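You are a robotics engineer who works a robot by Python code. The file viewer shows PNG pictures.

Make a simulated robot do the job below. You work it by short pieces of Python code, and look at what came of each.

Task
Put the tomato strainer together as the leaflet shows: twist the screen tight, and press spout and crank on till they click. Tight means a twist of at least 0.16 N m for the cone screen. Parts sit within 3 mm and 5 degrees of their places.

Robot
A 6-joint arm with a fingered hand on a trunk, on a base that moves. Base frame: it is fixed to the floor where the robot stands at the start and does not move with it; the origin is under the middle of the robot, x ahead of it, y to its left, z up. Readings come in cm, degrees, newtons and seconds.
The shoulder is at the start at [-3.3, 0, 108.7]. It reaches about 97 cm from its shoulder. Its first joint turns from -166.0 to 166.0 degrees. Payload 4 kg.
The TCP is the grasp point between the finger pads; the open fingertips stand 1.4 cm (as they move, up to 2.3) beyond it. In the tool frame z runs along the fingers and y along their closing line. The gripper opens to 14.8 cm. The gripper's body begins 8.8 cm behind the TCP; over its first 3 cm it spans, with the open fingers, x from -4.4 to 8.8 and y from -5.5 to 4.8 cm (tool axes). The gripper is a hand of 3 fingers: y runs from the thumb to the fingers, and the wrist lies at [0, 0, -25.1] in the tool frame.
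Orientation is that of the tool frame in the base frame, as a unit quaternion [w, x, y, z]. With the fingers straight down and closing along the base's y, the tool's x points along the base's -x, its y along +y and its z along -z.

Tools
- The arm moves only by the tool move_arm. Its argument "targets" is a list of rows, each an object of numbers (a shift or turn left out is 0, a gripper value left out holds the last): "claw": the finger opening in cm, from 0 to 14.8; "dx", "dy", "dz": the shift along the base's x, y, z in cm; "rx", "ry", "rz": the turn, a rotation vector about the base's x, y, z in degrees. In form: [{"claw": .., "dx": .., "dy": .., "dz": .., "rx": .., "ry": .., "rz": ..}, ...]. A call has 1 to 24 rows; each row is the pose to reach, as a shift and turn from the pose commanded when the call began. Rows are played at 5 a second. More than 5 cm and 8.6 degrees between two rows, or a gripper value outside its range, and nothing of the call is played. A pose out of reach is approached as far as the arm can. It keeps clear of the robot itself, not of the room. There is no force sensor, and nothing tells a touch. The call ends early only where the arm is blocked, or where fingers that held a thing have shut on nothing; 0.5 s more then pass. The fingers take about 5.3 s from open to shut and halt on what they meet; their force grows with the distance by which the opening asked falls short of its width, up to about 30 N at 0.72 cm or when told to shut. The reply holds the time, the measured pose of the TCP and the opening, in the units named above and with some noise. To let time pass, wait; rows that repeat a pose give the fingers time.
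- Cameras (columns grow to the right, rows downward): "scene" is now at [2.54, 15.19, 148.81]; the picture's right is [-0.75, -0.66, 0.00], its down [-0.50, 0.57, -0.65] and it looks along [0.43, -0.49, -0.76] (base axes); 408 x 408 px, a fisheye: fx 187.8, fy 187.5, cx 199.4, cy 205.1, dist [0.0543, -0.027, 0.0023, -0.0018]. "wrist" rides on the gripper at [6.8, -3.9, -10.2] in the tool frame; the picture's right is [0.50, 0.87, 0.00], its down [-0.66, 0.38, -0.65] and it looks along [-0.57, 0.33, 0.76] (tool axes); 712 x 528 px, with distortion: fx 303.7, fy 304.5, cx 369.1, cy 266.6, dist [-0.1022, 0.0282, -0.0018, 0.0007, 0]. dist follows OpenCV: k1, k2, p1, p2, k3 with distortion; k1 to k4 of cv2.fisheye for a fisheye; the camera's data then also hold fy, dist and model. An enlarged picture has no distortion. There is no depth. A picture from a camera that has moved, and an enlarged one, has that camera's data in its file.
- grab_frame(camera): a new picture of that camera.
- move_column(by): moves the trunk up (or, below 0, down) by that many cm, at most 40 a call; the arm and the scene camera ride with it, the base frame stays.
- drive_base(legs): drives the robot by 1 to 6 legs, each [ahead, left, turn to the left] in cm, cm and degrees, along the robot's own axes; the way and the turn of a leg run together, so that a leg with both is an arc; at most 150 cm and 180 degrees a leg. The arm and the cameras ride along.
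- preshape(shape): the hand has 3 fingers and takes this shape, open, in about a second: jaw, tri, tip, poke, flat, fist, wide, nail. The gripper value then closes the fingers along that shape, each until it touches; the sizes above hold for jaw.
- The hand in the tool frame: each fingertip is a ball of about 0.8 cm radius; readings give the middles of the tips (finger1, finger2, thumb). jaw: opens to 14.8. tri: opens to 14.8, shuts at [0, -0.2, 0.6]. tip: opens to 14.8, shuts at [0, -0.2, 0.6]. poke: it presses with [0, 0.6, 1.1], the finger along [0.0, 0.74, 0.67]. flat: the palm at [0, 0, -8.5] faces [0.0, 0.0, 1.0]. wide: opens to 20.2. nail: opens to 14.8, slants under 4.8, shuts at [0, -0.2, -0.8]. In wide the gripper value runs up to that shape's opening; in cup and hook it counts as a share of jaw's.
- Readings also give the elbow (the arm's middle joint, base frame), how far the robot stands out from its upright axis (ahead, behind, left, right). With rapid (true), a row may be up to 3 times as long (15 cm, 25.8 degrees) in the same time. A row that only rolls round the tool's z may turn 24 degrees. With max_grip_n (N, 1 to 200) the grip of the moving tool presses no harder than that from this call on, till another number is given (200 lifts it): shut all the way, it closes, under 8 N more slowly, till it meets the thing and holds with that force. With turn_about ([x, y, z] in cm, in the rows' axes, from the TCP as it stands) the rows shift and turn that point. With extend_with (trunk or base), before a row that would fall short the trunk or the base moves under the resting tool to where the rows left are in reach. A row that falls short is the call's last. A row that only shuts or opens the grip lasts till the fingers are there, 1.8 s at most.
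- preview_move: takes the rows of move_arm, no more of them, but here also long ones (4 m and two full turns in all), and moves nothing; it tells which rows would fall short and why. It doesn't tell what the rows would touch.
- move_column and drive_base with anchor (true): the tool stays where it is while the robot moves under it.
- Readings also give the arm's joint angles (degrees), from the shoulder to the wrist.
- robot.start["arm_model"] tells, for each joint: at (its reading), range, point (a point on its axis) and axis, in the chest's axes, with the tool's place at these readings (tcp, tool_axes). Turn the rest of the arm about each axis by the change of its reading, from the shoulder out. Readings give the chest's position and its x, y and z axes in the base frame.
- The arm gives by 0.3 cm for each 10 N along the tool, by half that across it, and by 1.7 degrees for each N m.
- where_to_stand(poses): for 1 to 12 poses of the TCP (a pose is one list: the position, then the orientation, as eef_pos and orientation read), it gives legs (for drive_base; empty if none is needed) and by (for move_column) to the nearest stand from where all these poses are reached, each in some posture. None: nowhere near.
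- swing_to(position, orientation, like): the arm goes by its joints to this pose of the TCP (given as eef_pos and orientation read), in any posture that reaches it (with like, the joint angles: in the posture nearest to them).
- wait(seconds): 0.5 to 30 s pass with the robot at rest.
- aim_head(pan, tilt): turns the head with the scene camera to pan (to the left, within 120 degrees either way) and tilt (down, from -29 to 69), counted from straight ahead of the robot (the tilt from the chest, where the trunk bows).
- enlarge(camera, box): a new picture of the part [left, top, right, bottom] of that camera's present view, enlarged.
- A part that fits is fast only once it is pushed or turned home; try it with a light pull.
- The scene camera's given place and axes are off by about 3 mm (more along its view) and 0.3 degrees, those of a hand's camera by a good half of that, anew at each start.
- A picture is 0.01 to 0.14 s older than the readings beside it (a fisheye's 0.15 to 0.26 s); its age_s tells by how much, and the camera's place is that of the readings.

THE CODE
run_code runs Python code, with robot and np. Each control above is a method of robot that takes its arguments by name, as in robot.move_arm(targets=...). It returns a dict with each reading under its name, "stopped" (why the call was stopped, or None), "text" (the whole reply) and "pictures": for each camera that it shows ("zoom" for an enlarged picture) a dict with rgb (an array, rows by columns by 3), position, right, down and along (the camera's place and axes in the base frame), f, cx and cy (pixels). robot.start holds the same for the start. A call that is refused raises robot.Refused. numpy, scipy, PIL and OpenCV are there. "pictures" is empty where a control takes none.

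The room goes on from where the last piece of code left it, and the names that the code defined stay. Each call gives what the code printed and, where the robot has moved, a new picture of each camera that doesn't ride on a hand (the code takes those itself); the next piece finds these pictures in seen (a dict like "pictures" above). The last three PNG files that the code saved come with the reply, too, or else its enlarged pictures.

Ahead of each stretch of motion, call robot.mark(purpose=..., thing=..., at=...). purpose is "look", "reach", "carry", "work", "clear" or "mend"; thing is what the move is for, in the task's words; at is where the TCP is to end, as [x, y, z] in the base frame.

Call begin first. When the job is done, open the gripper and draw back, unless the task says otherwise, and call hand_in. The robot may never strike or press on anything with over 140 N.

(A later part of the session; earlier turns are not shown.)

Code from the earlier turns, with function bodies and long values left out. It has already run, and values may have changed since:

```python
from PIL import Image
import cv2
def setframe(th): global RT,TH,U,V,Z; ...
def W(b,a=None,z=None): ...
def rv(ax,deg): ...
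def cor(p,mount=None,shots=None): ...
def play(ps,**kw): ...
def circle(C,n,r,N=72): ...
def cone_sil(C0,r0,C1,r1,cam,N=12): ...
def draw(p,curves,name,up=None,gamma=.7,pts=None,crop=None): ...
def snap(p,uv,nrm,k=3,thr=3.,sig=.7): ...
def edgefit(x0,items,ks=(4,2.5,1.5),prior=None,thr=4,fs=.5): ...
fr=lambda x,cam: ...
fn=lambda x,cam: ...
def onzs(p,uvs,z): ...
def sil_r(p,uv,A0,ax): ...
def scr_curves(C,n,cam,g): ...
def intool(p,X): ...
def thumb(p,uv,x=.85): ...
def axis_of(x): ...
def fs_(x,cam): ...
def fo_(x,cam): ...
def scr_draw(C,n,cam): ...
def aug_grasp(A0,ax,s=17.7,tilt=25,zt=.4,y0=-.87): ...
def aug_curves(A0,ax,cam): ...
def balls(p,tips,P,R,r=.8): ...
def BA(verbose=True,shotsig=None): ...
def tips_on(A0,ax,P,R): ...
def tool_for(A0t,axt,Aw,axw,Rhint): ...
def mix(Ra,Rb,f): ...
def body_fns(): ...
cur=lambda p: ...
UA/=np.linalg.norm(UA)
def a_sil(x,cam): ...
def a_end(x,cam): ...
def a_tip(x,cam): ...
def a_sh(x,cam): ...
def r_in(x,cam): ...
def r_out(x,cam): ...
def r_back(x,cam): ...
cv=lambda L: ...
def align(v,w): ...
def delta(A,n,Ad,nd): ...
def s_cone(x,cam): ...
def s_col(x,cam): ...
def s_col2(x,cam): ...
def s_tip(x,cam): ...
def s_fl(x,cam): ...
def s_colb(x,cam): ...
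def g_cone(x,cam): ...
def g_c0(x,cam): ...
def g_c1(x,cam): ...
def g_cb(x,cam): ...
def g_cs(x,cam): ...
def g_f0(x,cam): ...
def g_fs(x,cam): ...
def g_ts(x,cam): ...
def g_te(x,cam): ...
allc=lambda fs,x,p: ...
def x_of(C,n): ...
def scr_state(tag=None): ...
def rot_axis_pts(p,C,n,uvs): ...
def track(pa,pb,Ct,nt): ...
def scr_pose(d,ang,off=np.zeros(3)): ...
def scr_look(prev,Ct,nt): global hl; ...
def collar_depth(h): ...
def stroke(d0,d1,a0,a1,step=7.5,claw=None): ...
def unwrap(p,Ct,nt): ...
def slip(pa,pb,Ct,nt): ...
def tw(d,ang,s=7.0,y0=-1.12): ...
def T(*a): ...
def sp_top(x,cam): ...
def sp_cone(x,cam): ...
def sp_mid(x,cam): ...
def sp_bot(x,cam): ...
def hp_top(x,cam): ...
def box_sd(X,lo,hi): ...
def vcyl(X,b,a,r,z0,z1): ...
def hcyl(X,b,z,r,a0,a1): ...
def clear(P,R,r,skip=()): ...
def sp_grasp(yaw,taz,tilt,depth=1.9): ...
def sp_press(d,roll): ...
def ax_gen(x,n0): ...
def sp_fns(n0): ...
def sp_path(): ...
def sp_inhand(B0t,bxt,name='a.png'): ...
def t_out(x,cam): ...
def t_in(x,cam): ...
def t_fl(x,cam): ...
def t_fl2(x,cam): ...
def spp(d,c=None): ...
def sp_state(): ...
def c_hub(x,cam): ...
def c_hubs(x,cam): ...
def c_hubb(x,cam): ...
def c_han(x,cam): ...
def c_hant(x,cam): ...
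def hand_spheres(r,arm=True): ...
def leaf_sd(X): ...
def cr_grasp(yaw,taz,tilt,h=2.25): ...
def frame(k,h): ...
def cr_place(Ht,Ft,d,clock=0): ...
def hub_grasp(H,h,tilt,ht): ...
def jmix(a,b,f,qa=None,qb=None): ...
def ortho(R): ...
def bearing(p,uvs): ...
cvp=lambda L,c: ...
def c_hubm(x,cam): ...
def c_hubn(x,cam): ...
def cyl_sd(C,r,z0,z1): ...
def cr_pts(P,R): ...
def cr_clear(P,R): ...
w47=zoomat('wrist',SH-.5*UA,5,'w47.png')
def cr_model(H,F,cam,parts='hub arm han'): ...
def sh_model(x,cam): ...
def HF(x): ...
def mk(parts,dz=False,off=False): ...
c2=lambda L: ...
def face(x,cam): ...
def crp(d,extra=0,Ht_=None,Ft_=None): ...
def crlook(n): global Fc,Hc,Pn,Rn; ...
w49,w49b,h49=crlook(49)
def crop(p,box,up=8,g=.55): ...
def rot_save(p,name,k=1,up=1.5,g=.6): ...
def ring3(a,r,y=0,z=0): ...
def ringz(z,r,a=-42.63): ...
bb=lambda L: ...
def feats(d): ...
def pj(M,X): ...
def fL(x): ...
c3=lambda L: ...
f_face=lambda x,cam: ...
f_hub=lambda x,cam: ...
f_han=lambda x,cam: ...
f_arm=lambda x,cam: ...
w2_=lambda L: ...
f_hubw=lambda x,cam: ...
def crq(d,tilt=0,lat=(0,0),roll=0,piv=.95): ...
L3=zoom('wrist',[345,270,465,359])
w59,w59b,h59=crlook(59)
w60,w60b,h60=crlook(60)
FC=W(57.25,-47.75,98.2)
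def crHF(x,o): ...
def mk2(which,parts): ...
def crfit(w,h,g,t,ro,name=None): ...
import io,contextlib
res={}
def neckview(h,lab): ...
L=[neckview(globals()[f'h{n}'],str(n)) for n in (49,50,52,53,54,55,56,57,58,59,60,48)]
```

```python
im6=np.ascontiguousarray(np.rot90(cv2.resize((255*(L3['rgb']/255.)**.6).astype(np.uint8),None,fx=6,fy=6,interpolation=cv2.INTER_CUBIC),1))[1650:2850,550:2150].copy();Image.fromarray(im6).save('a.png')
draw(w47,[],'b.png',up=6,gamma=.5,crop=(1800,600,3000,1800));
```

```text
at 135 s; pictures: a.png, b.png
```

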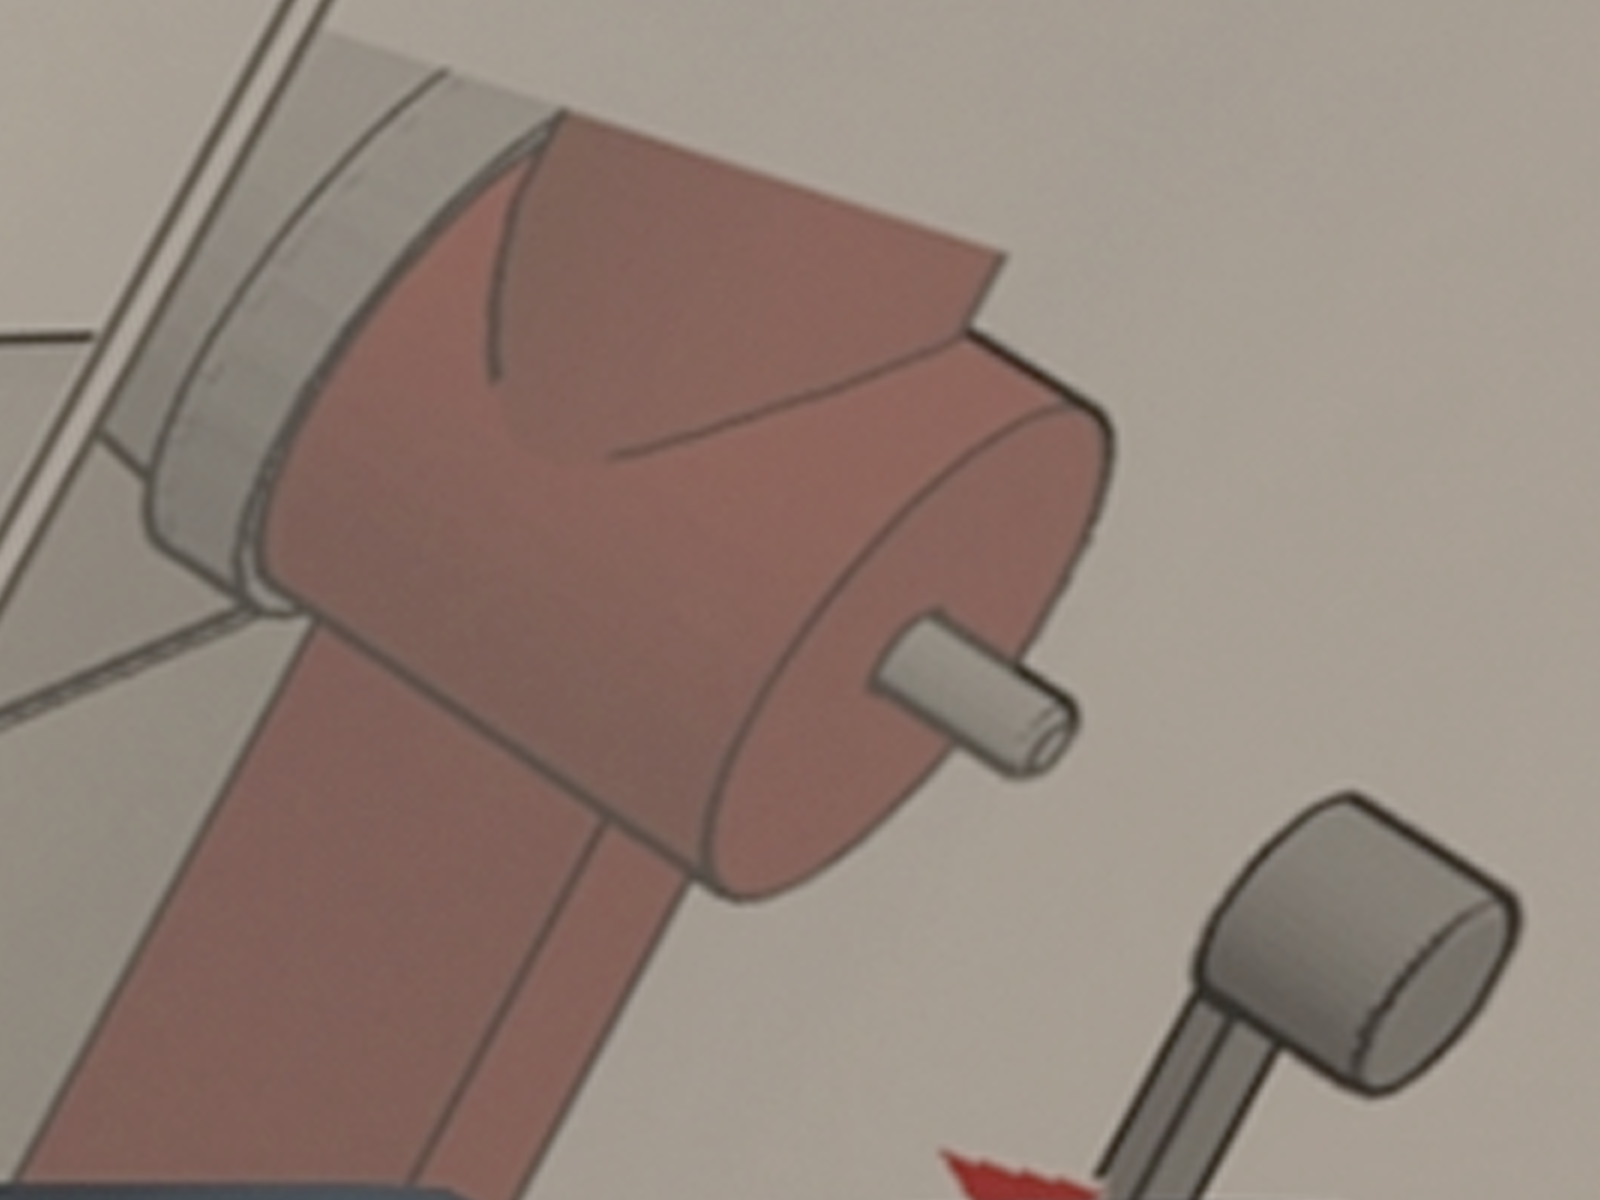

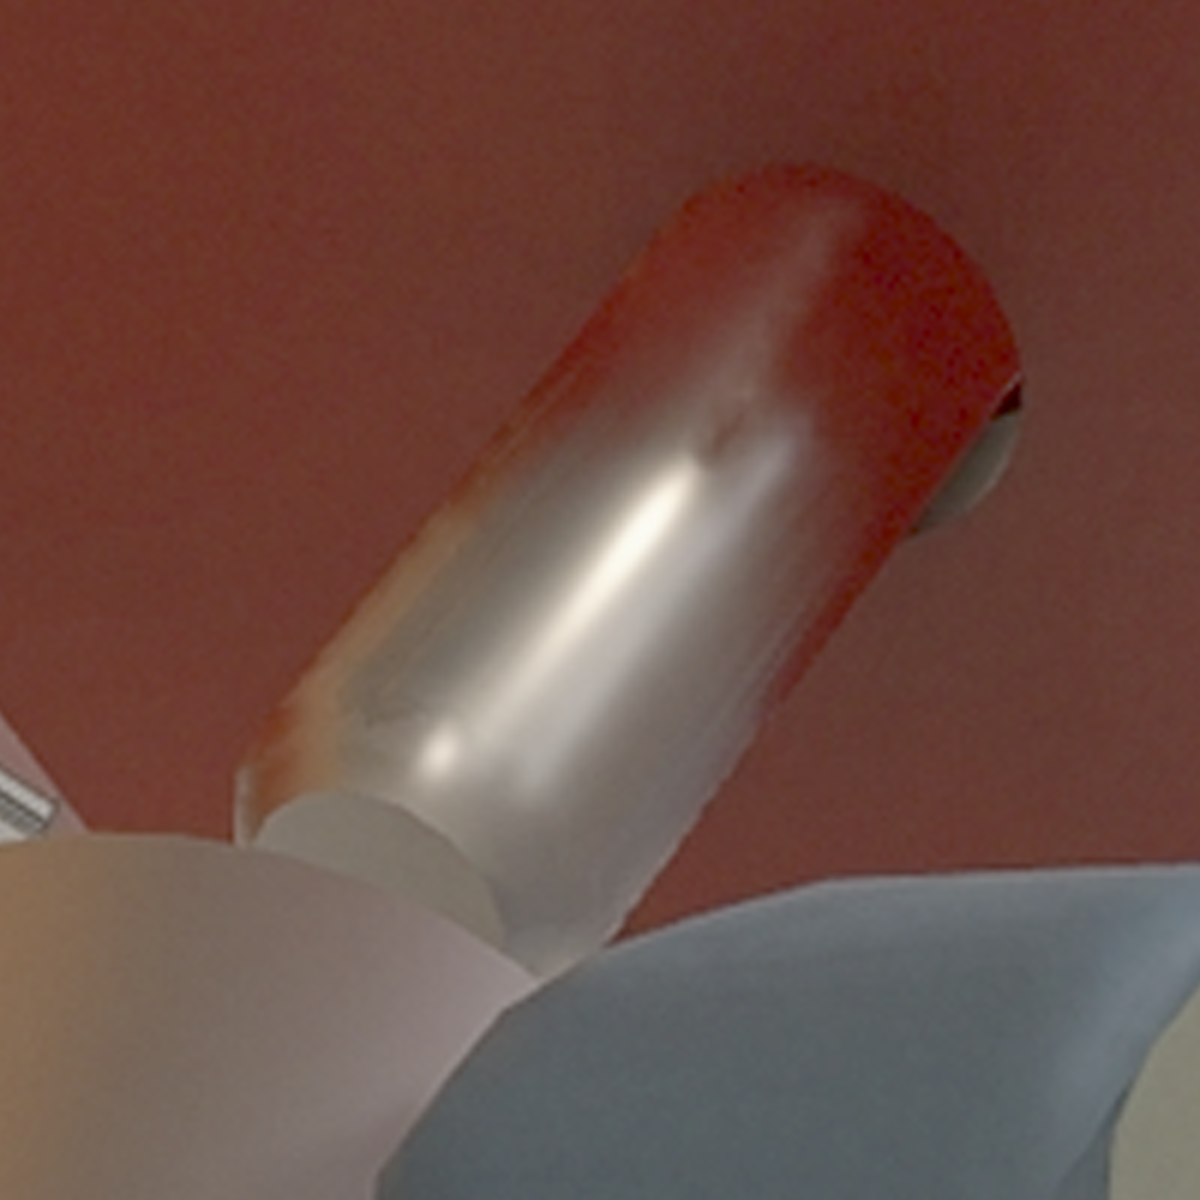

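```python
r=play([(*crq(d,0,(-.04,l),a),None) for d,l,a in ((1.72,.6,-11.5),(1.6,.63,-11.5))])
w61,w61b,h61=crlook(61)
with contextlib.redirect_stdout(io.StringIO()): res[61]=crfit(w61b,h61,.95,1,1.5)
print(res[61].round(2))
Image.fromarray(np.vstack([neckview(globals()[f'h{n}'],str(n)) for n in (49,59,60,61)])).save('a.png')
```

```text
t 135.9 stopped None tcp(b,a,z) [ 57.06 -50.39  98.73] rot [ 67.8 -48.2  45.7] w 2.76 q [46.2, 49.9, 0.0, 82.5, 56.7, 110.6, -123.7]
  tips [[0.94, 0.69, 0.2], [-2.02, 0.19, 0.39], [-0.05, -1.85, 0.42]] base [5.7, -35.88, -19.0] chest [0.0, -33.43, 109.14]
  err [ 0.05  0.29 -0.04] [0.14 0.02 0.08]
  cam-tcp [ 57.07 -50.42  98.98] err [0.06 0.26 0.21] [0.21 0.11 0.16]
[ 0.85  1.64 -0.36  2.69  0.08  0.14 -0.01  0.04  0.04 -0.    0.11]
at 136 s; pictures: scene, b.png, c.png, a.png
```

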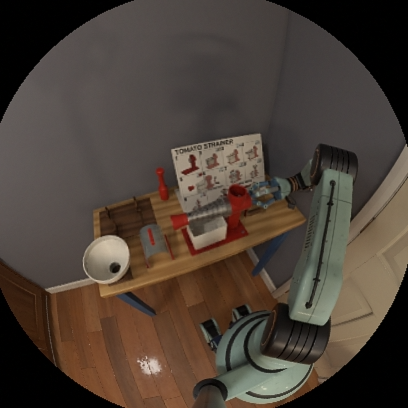

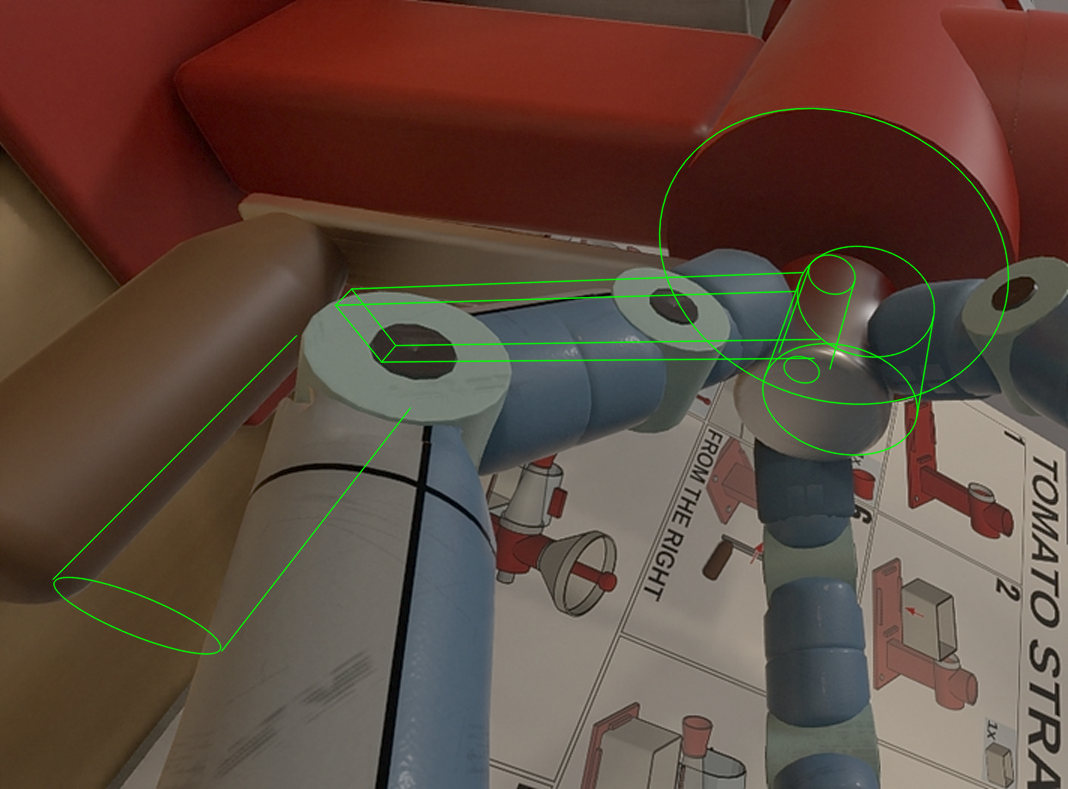

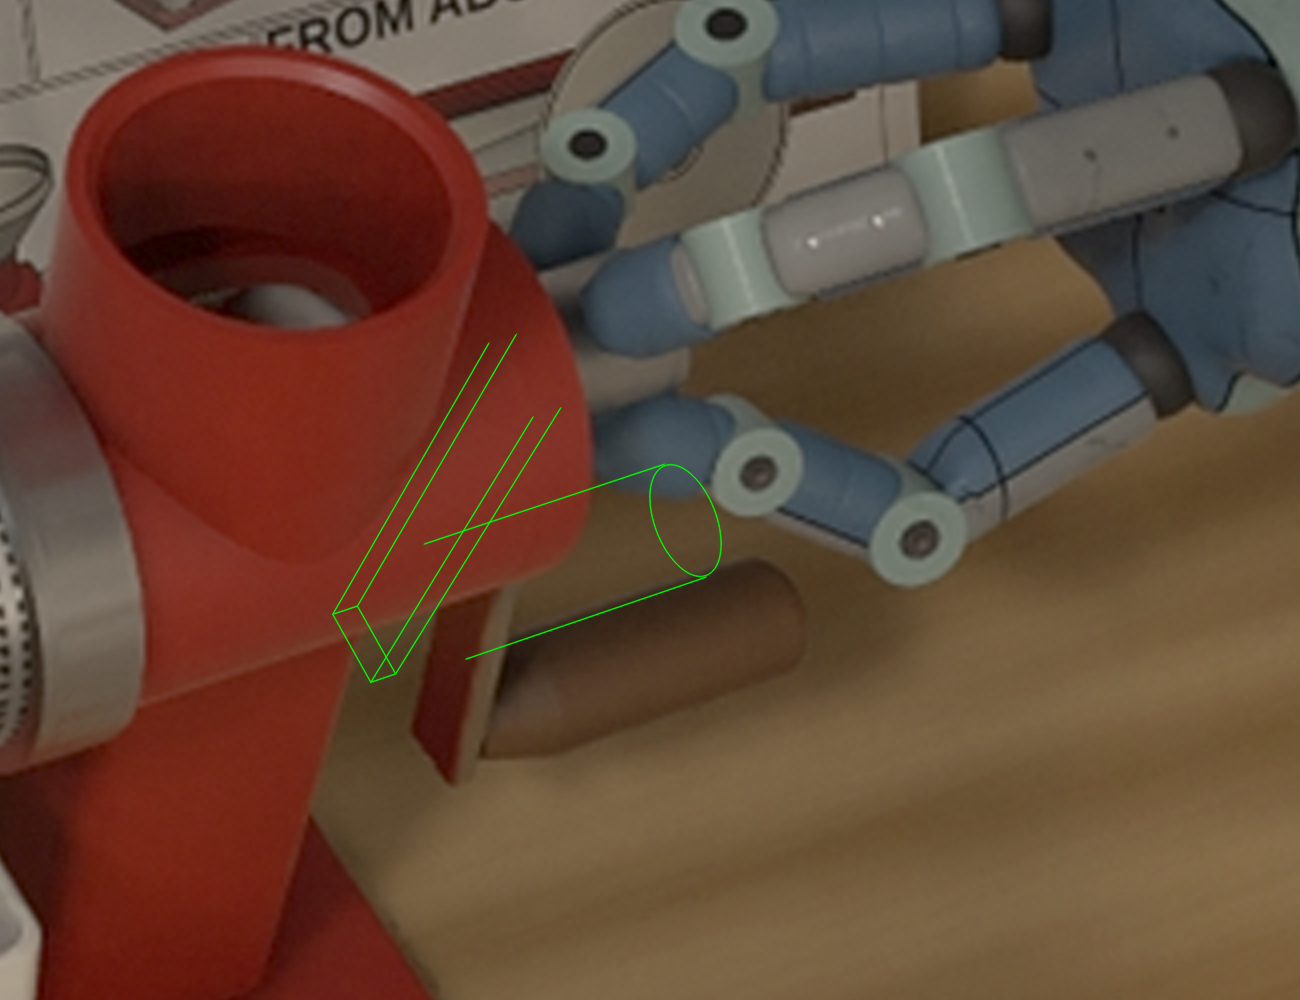

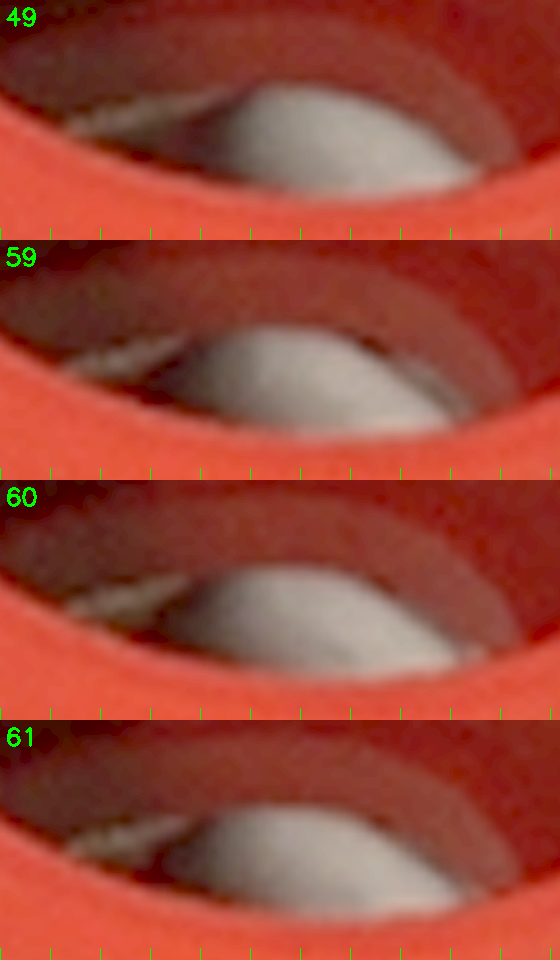

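```python
def crstep(n,rows,g,t=1,ro=2,cmp=()):
    play([(*crq(d,tt,l,a),None) for d,tt,l,a in rows])
    G=globals();G[f'w{n}'],G[f'w{n}b'],G[f'h{n}']=crlook(n)
    with contextlib.redirect_stdout(io.StringIO()): res[n]=crfit(G[f'w{n}b'],G[f'h{n}'],g,t,ro,'b.png')
    print(res[n].round(2))
    Image.fromarray(np.vstack([neckview(G[f'h{k}'],str(k)) for k in tuple(cmp)+(n,)])).save('a.png')
crstep(62,[(1.85,0,(-.04,.58),-11.5),(2.1,0,(-.04,.55),-11.5)],.6,cmp=(58,59,61))
```

```text
t 136.7 stopped None tcp(b,a,z) [ 56.96 -50.2   98.77] rot [ 67.7 -48.4  45.7] w 2.74 q [46.2, 49.6, 0.0, 83.0, 56.7, 110.3, -124.0]
  tips [[0.88, 0.74, 0.13], [-2.02, 0.19, 0.39], [-0.05, -1.85, 0.42]] base [5.7, -35.89, -19.0] chest [-0.03, -33.57, 109.16]
  err [-0.05 -0.02  0.08] [ 0.11 -0.15 -0.07]
  cam-tcp [ 57.02 -50.39  98.69] err [ 0.   -0.21  0.  ] [ 0.13 -0.06  0.05]
[ 0.82  1.23  0.89  3.81  0.03  0.22 -0.05  0.04  0.05  0.07 -0.19]
at 137 s; pictures: scene, c.png, b.png, a.png
```

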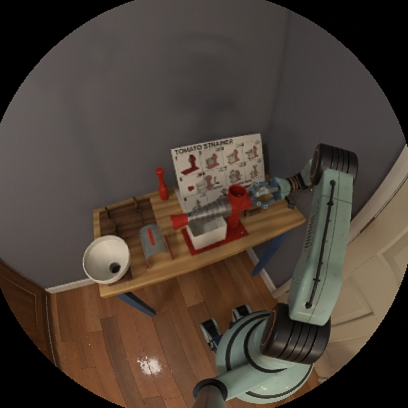

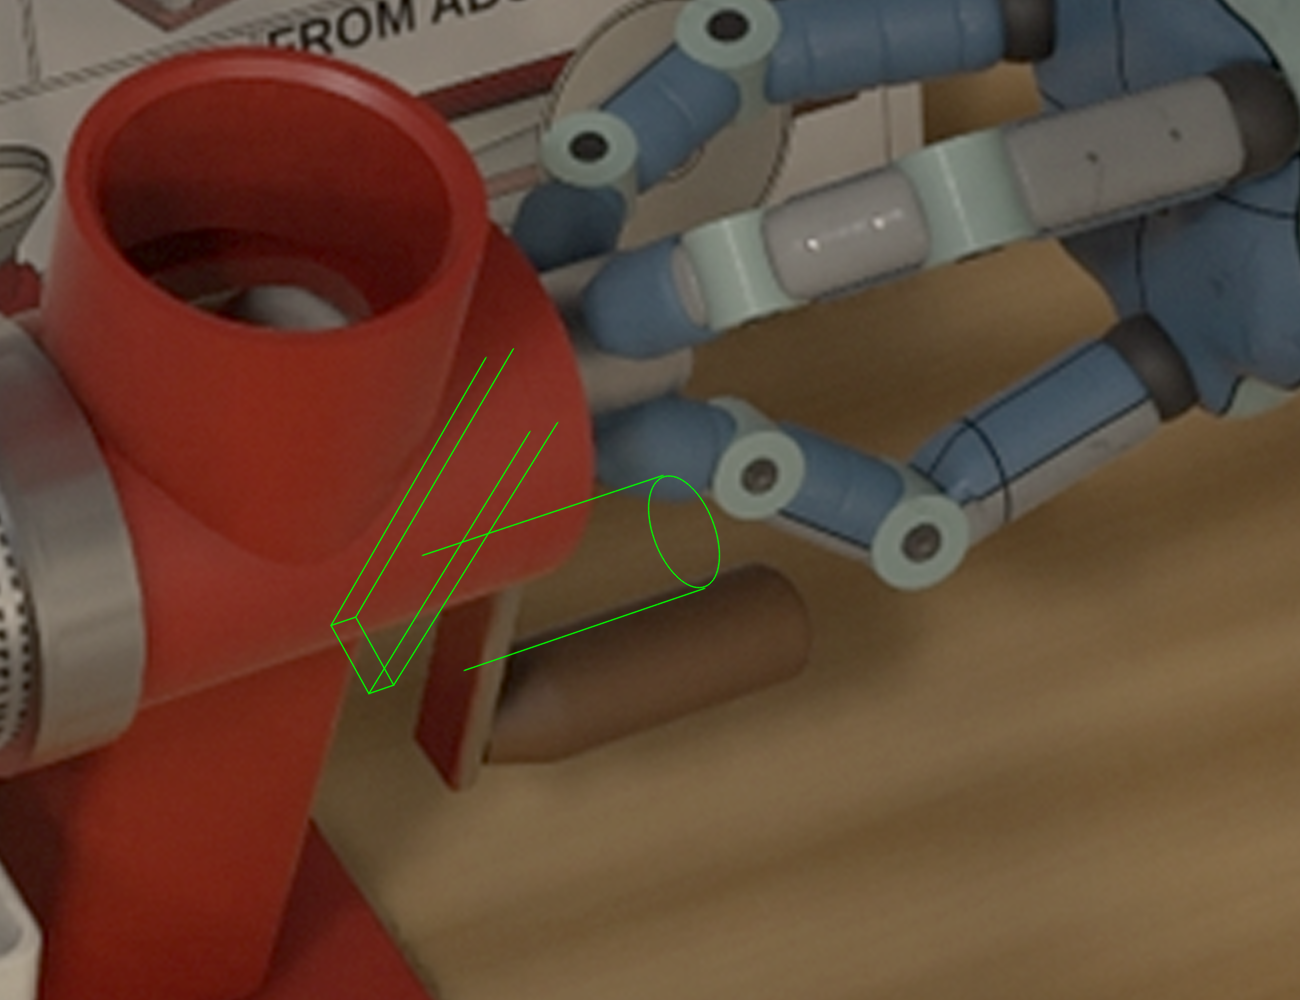

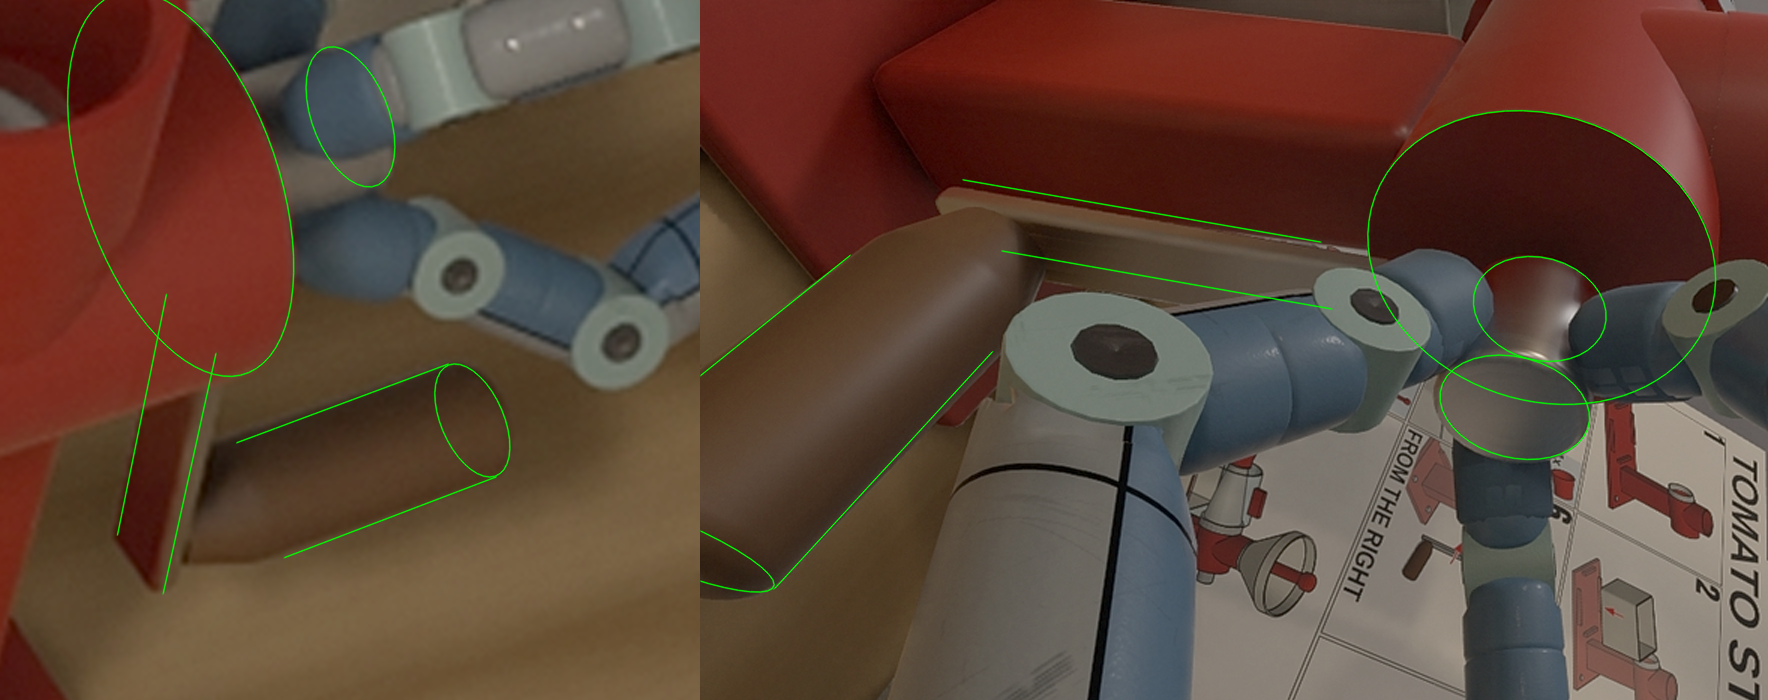

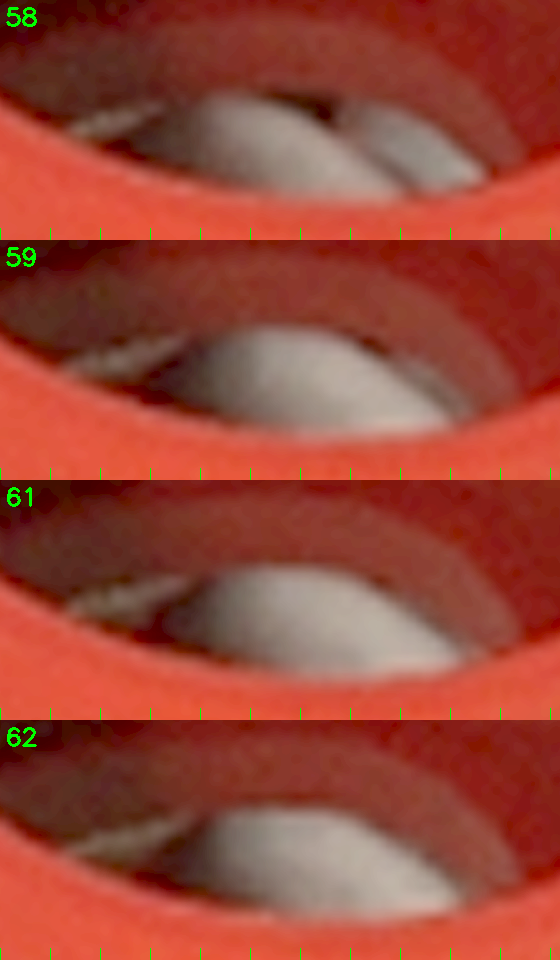

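```python
crstep(63,[(2.28,0,(-.04,.55),-12.5),(2.42,0,(-.04,.55),-13.5)],.52,cmp=(58,59,62))
```

```text
t 137.3 stopped None tcp(b,a,z) [ 56.97 -50.06  98.79] rot [ 67.  -49.6  47.4] w 2.73 q [46.0, 49.3, 0.0, 83.5, 56.8, 109.9, -126.3]
  tips [[0.88, 0.74, 0.13], [-2.14, 0.11, 0.4], [-0.05, -1.85, 0.42]] base [5.69, -35.88, -19.0] chest [-0.05, -33.59, 109.16]
  err [-0.04 -0.2   0.1 ] [-0.24 -0.08  0.29]
  cam-tcp [ 56.93 -50.07  98.77] err [-0.08 -0.21  0.08] [-0.29 -0.17  0.3 ]
[ 0.83  1.54 -0.11  3.56  0.15  0.12 -0.04  0.03  0.11  0.46 -0.16]
at 137 s; pictures: scene, c.png, b.png, a.png
```

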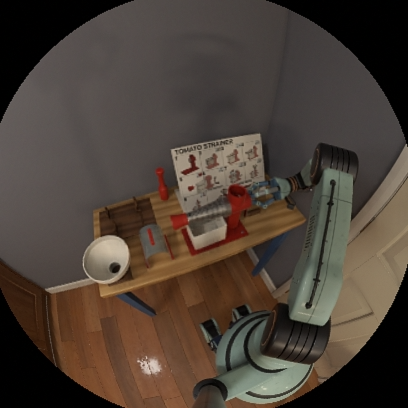

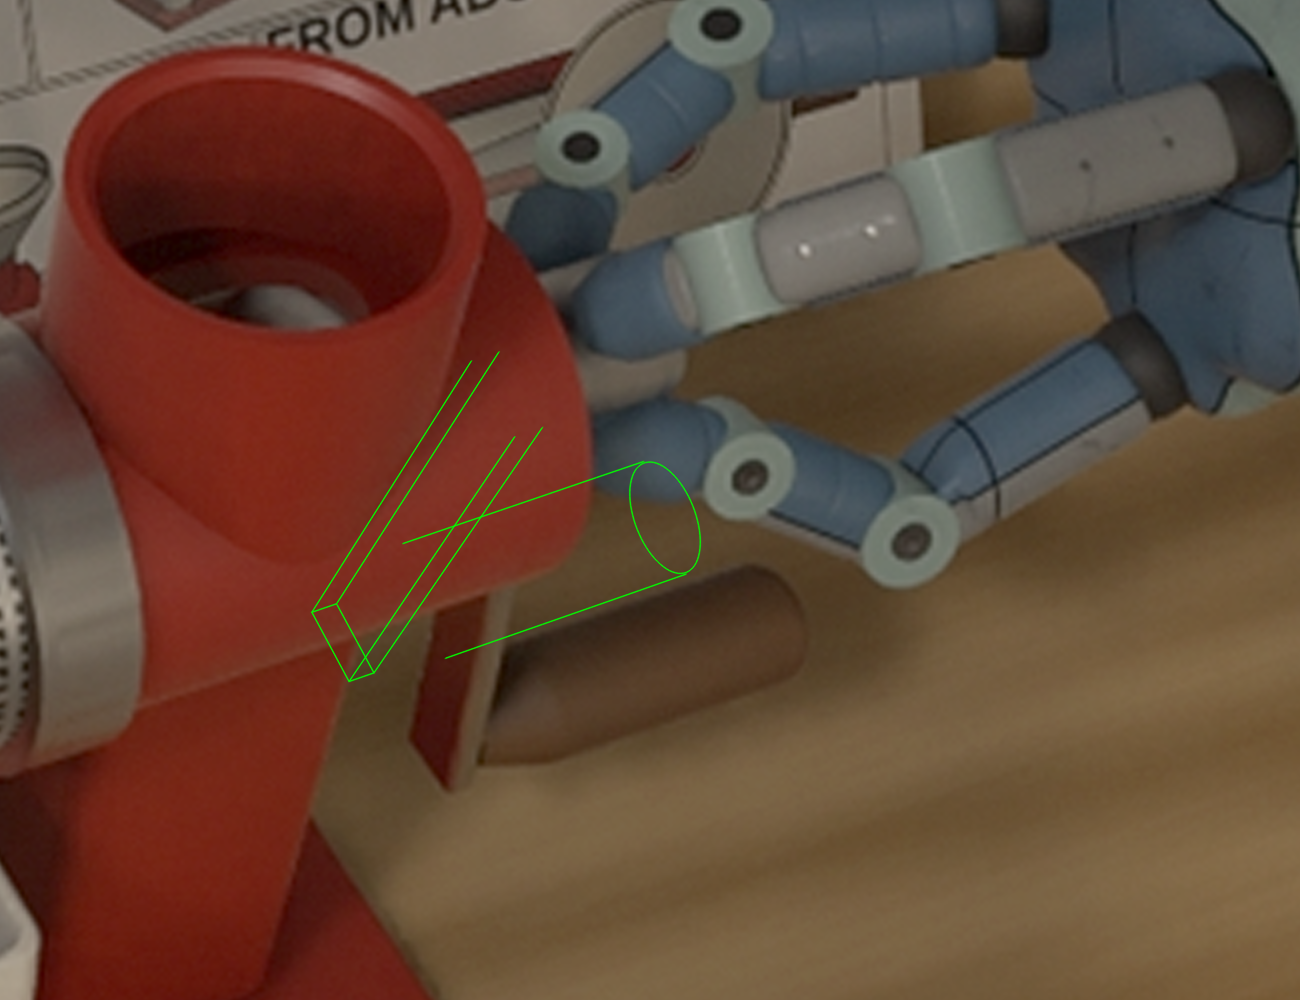

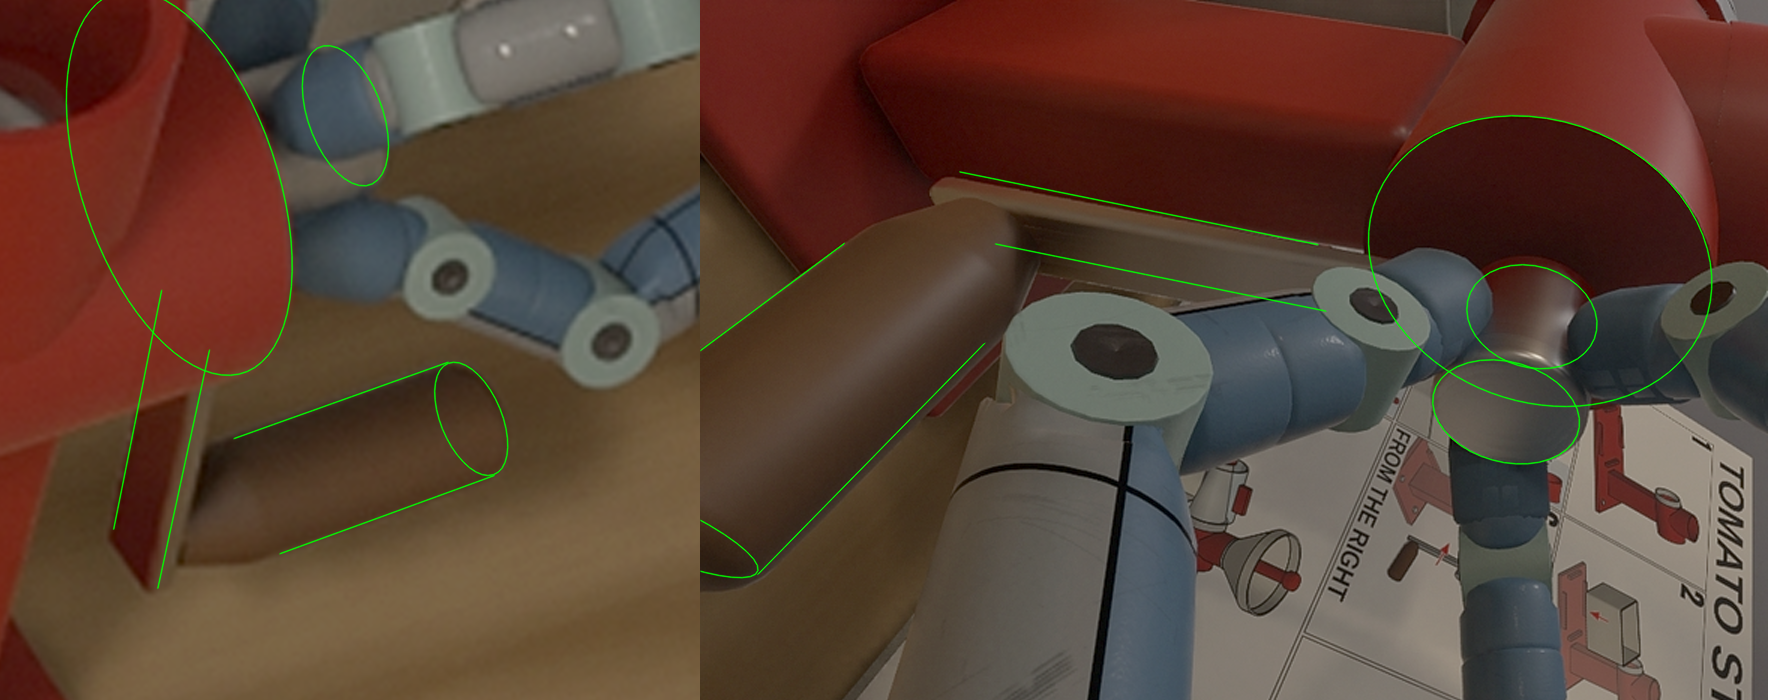

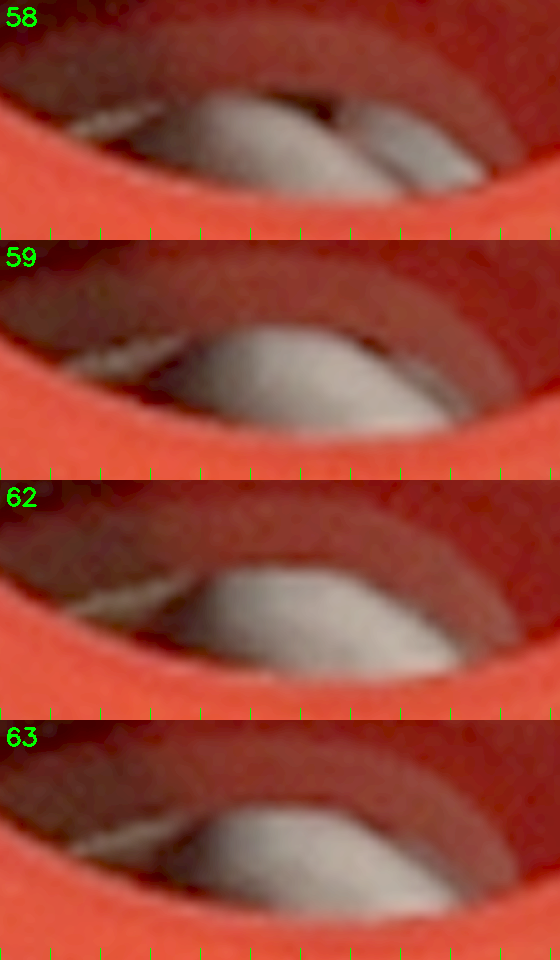

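```python
crstep(64,[(2.58,0,(-.1,.6),-13.5),(2.74,0,(-.12,.62),-13.5)],.6,cmp=(58,59,63))
```

```text
t 137.8 stopped None tcp(b,a,z) [ 56.82 -49.69  98.67] rot [ 66.7 -49.6  47.7] w 2.73 q [45.9, 48.9, 0.0, 84.3, 56.8, 109.6, -126.7]
  tips [[0.8, 0.73, 0.12], [-2.2, 0.09, 0.39], [-0.05, -1.85, 0.42]] base [5.7, -35.88, -19.0] chest [-0.03, -33.57, 109.16]
  err [-0.11 -0.14 -0.09] [-0.46 -0.27  0.37]
  cam-tcp [ 56.95 -49.81  98.84] err [ 0.01 -0.27  0.08] [-0.38 -0.17  0.32]
[ 0.46  1.84 -0.51  2.88  0.05  0.14 -0.05  0.03  0.04  0.18 -0.07]
at 138 s; pictures: scene, c.png, b.png, a.png
```

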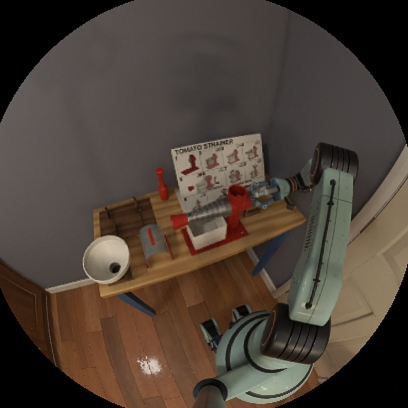

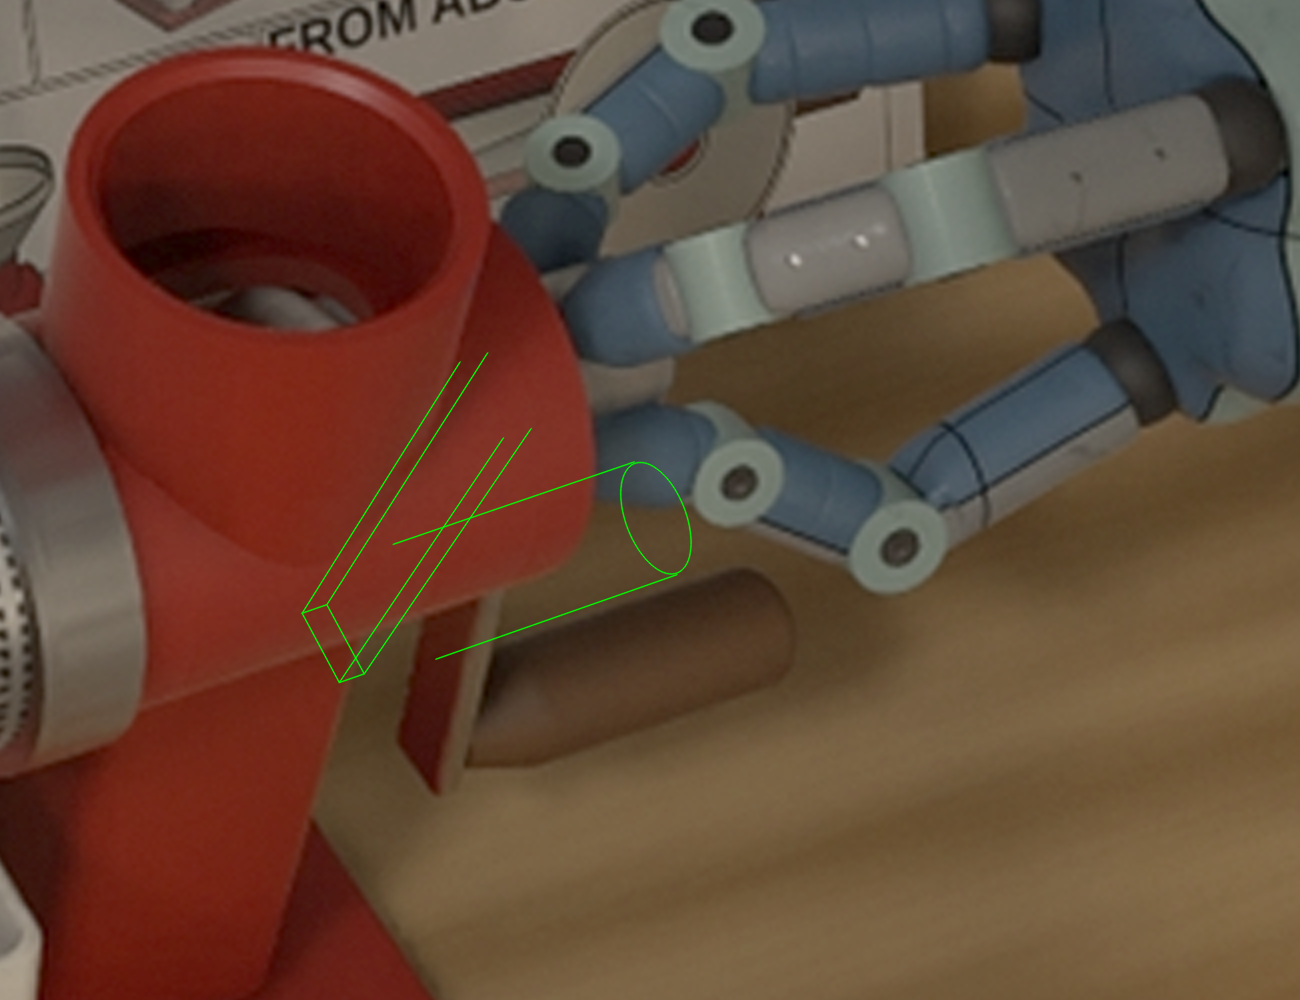

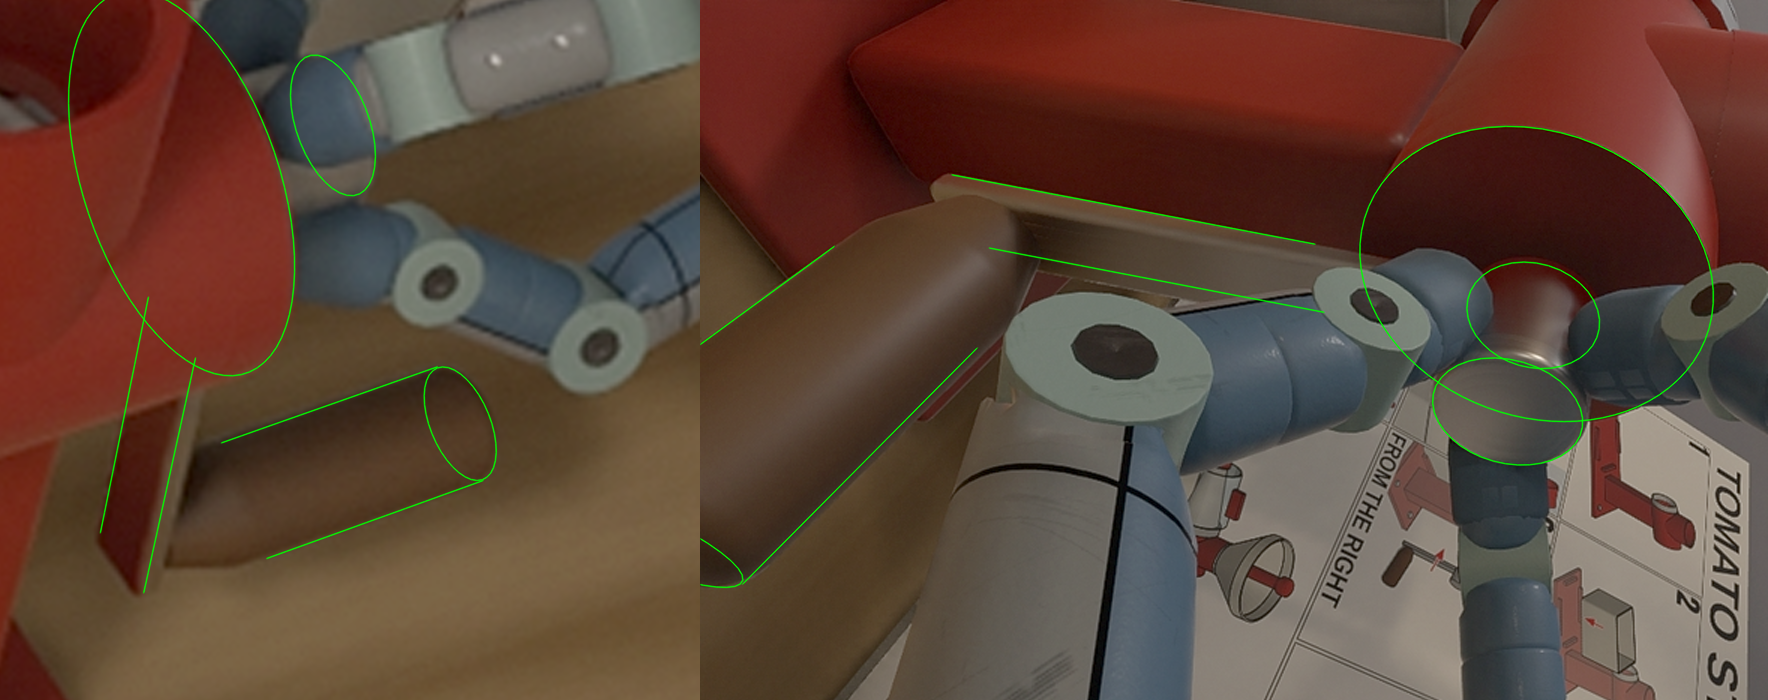

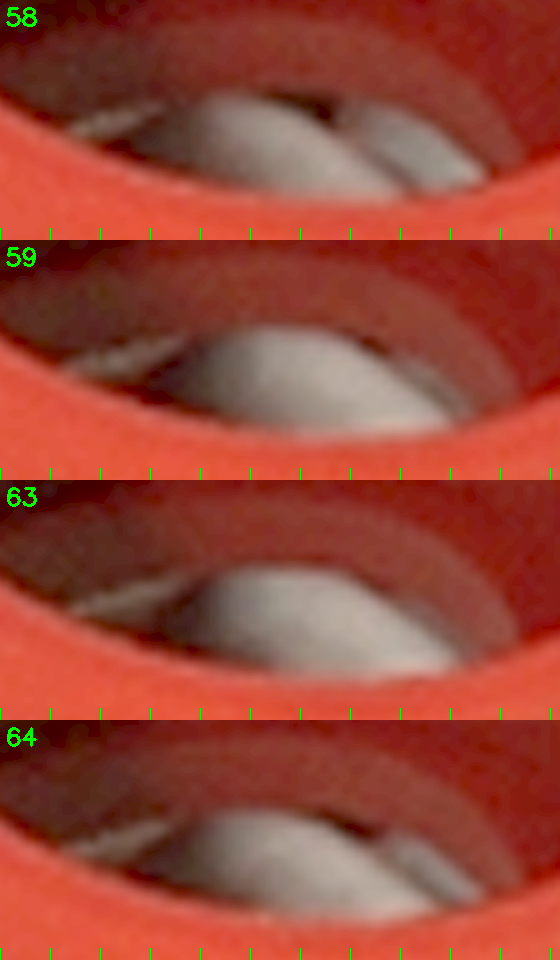

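```python
crstep(65,[(2.3,0,(-.08,.55),-13),(1.9,0,(-.04,.5),-12),(1.65,0,(-.04,.45),-11),(1.7,0,(0,0),-9),(1.8,0,(0,-.5),-7),(1.9,0,(0,-1.0),-6)],.8,cmp=(49,61,64))
```

```text
t 139.5 stopped None tcp(b,a,z) [ 56.93 -50.64  97.82] rot [ 69.8 -44.6  42.6] w 2.63 q [46.0, 51.3, 0.0, 81.1, 56.1, 110.8, -119.2]
  tips [[1.22, 1.1, 0.21], [-1.89, 0.56, 0.48], [0.04, -1.46, 0.31]] base [5.7, -35.88, -19.0] chest [-0.17, -33.54, 109.17]
  err [-0.12 -0.26  0.68] [ 0.72 -0.79  0.14]
  cam-tcp [ 57.1  -50.65  97.93] err [ 0.05 -0.26  0.79] [ 0.81 -0.66 -0.05]
[ 1.01  0.19 -7.31  2.13  0.02  0.06 -0.06  0.02 -0.61 -1.57  0.31]
at 140 s; pictures: scene, c.png, b.png, a.png
```

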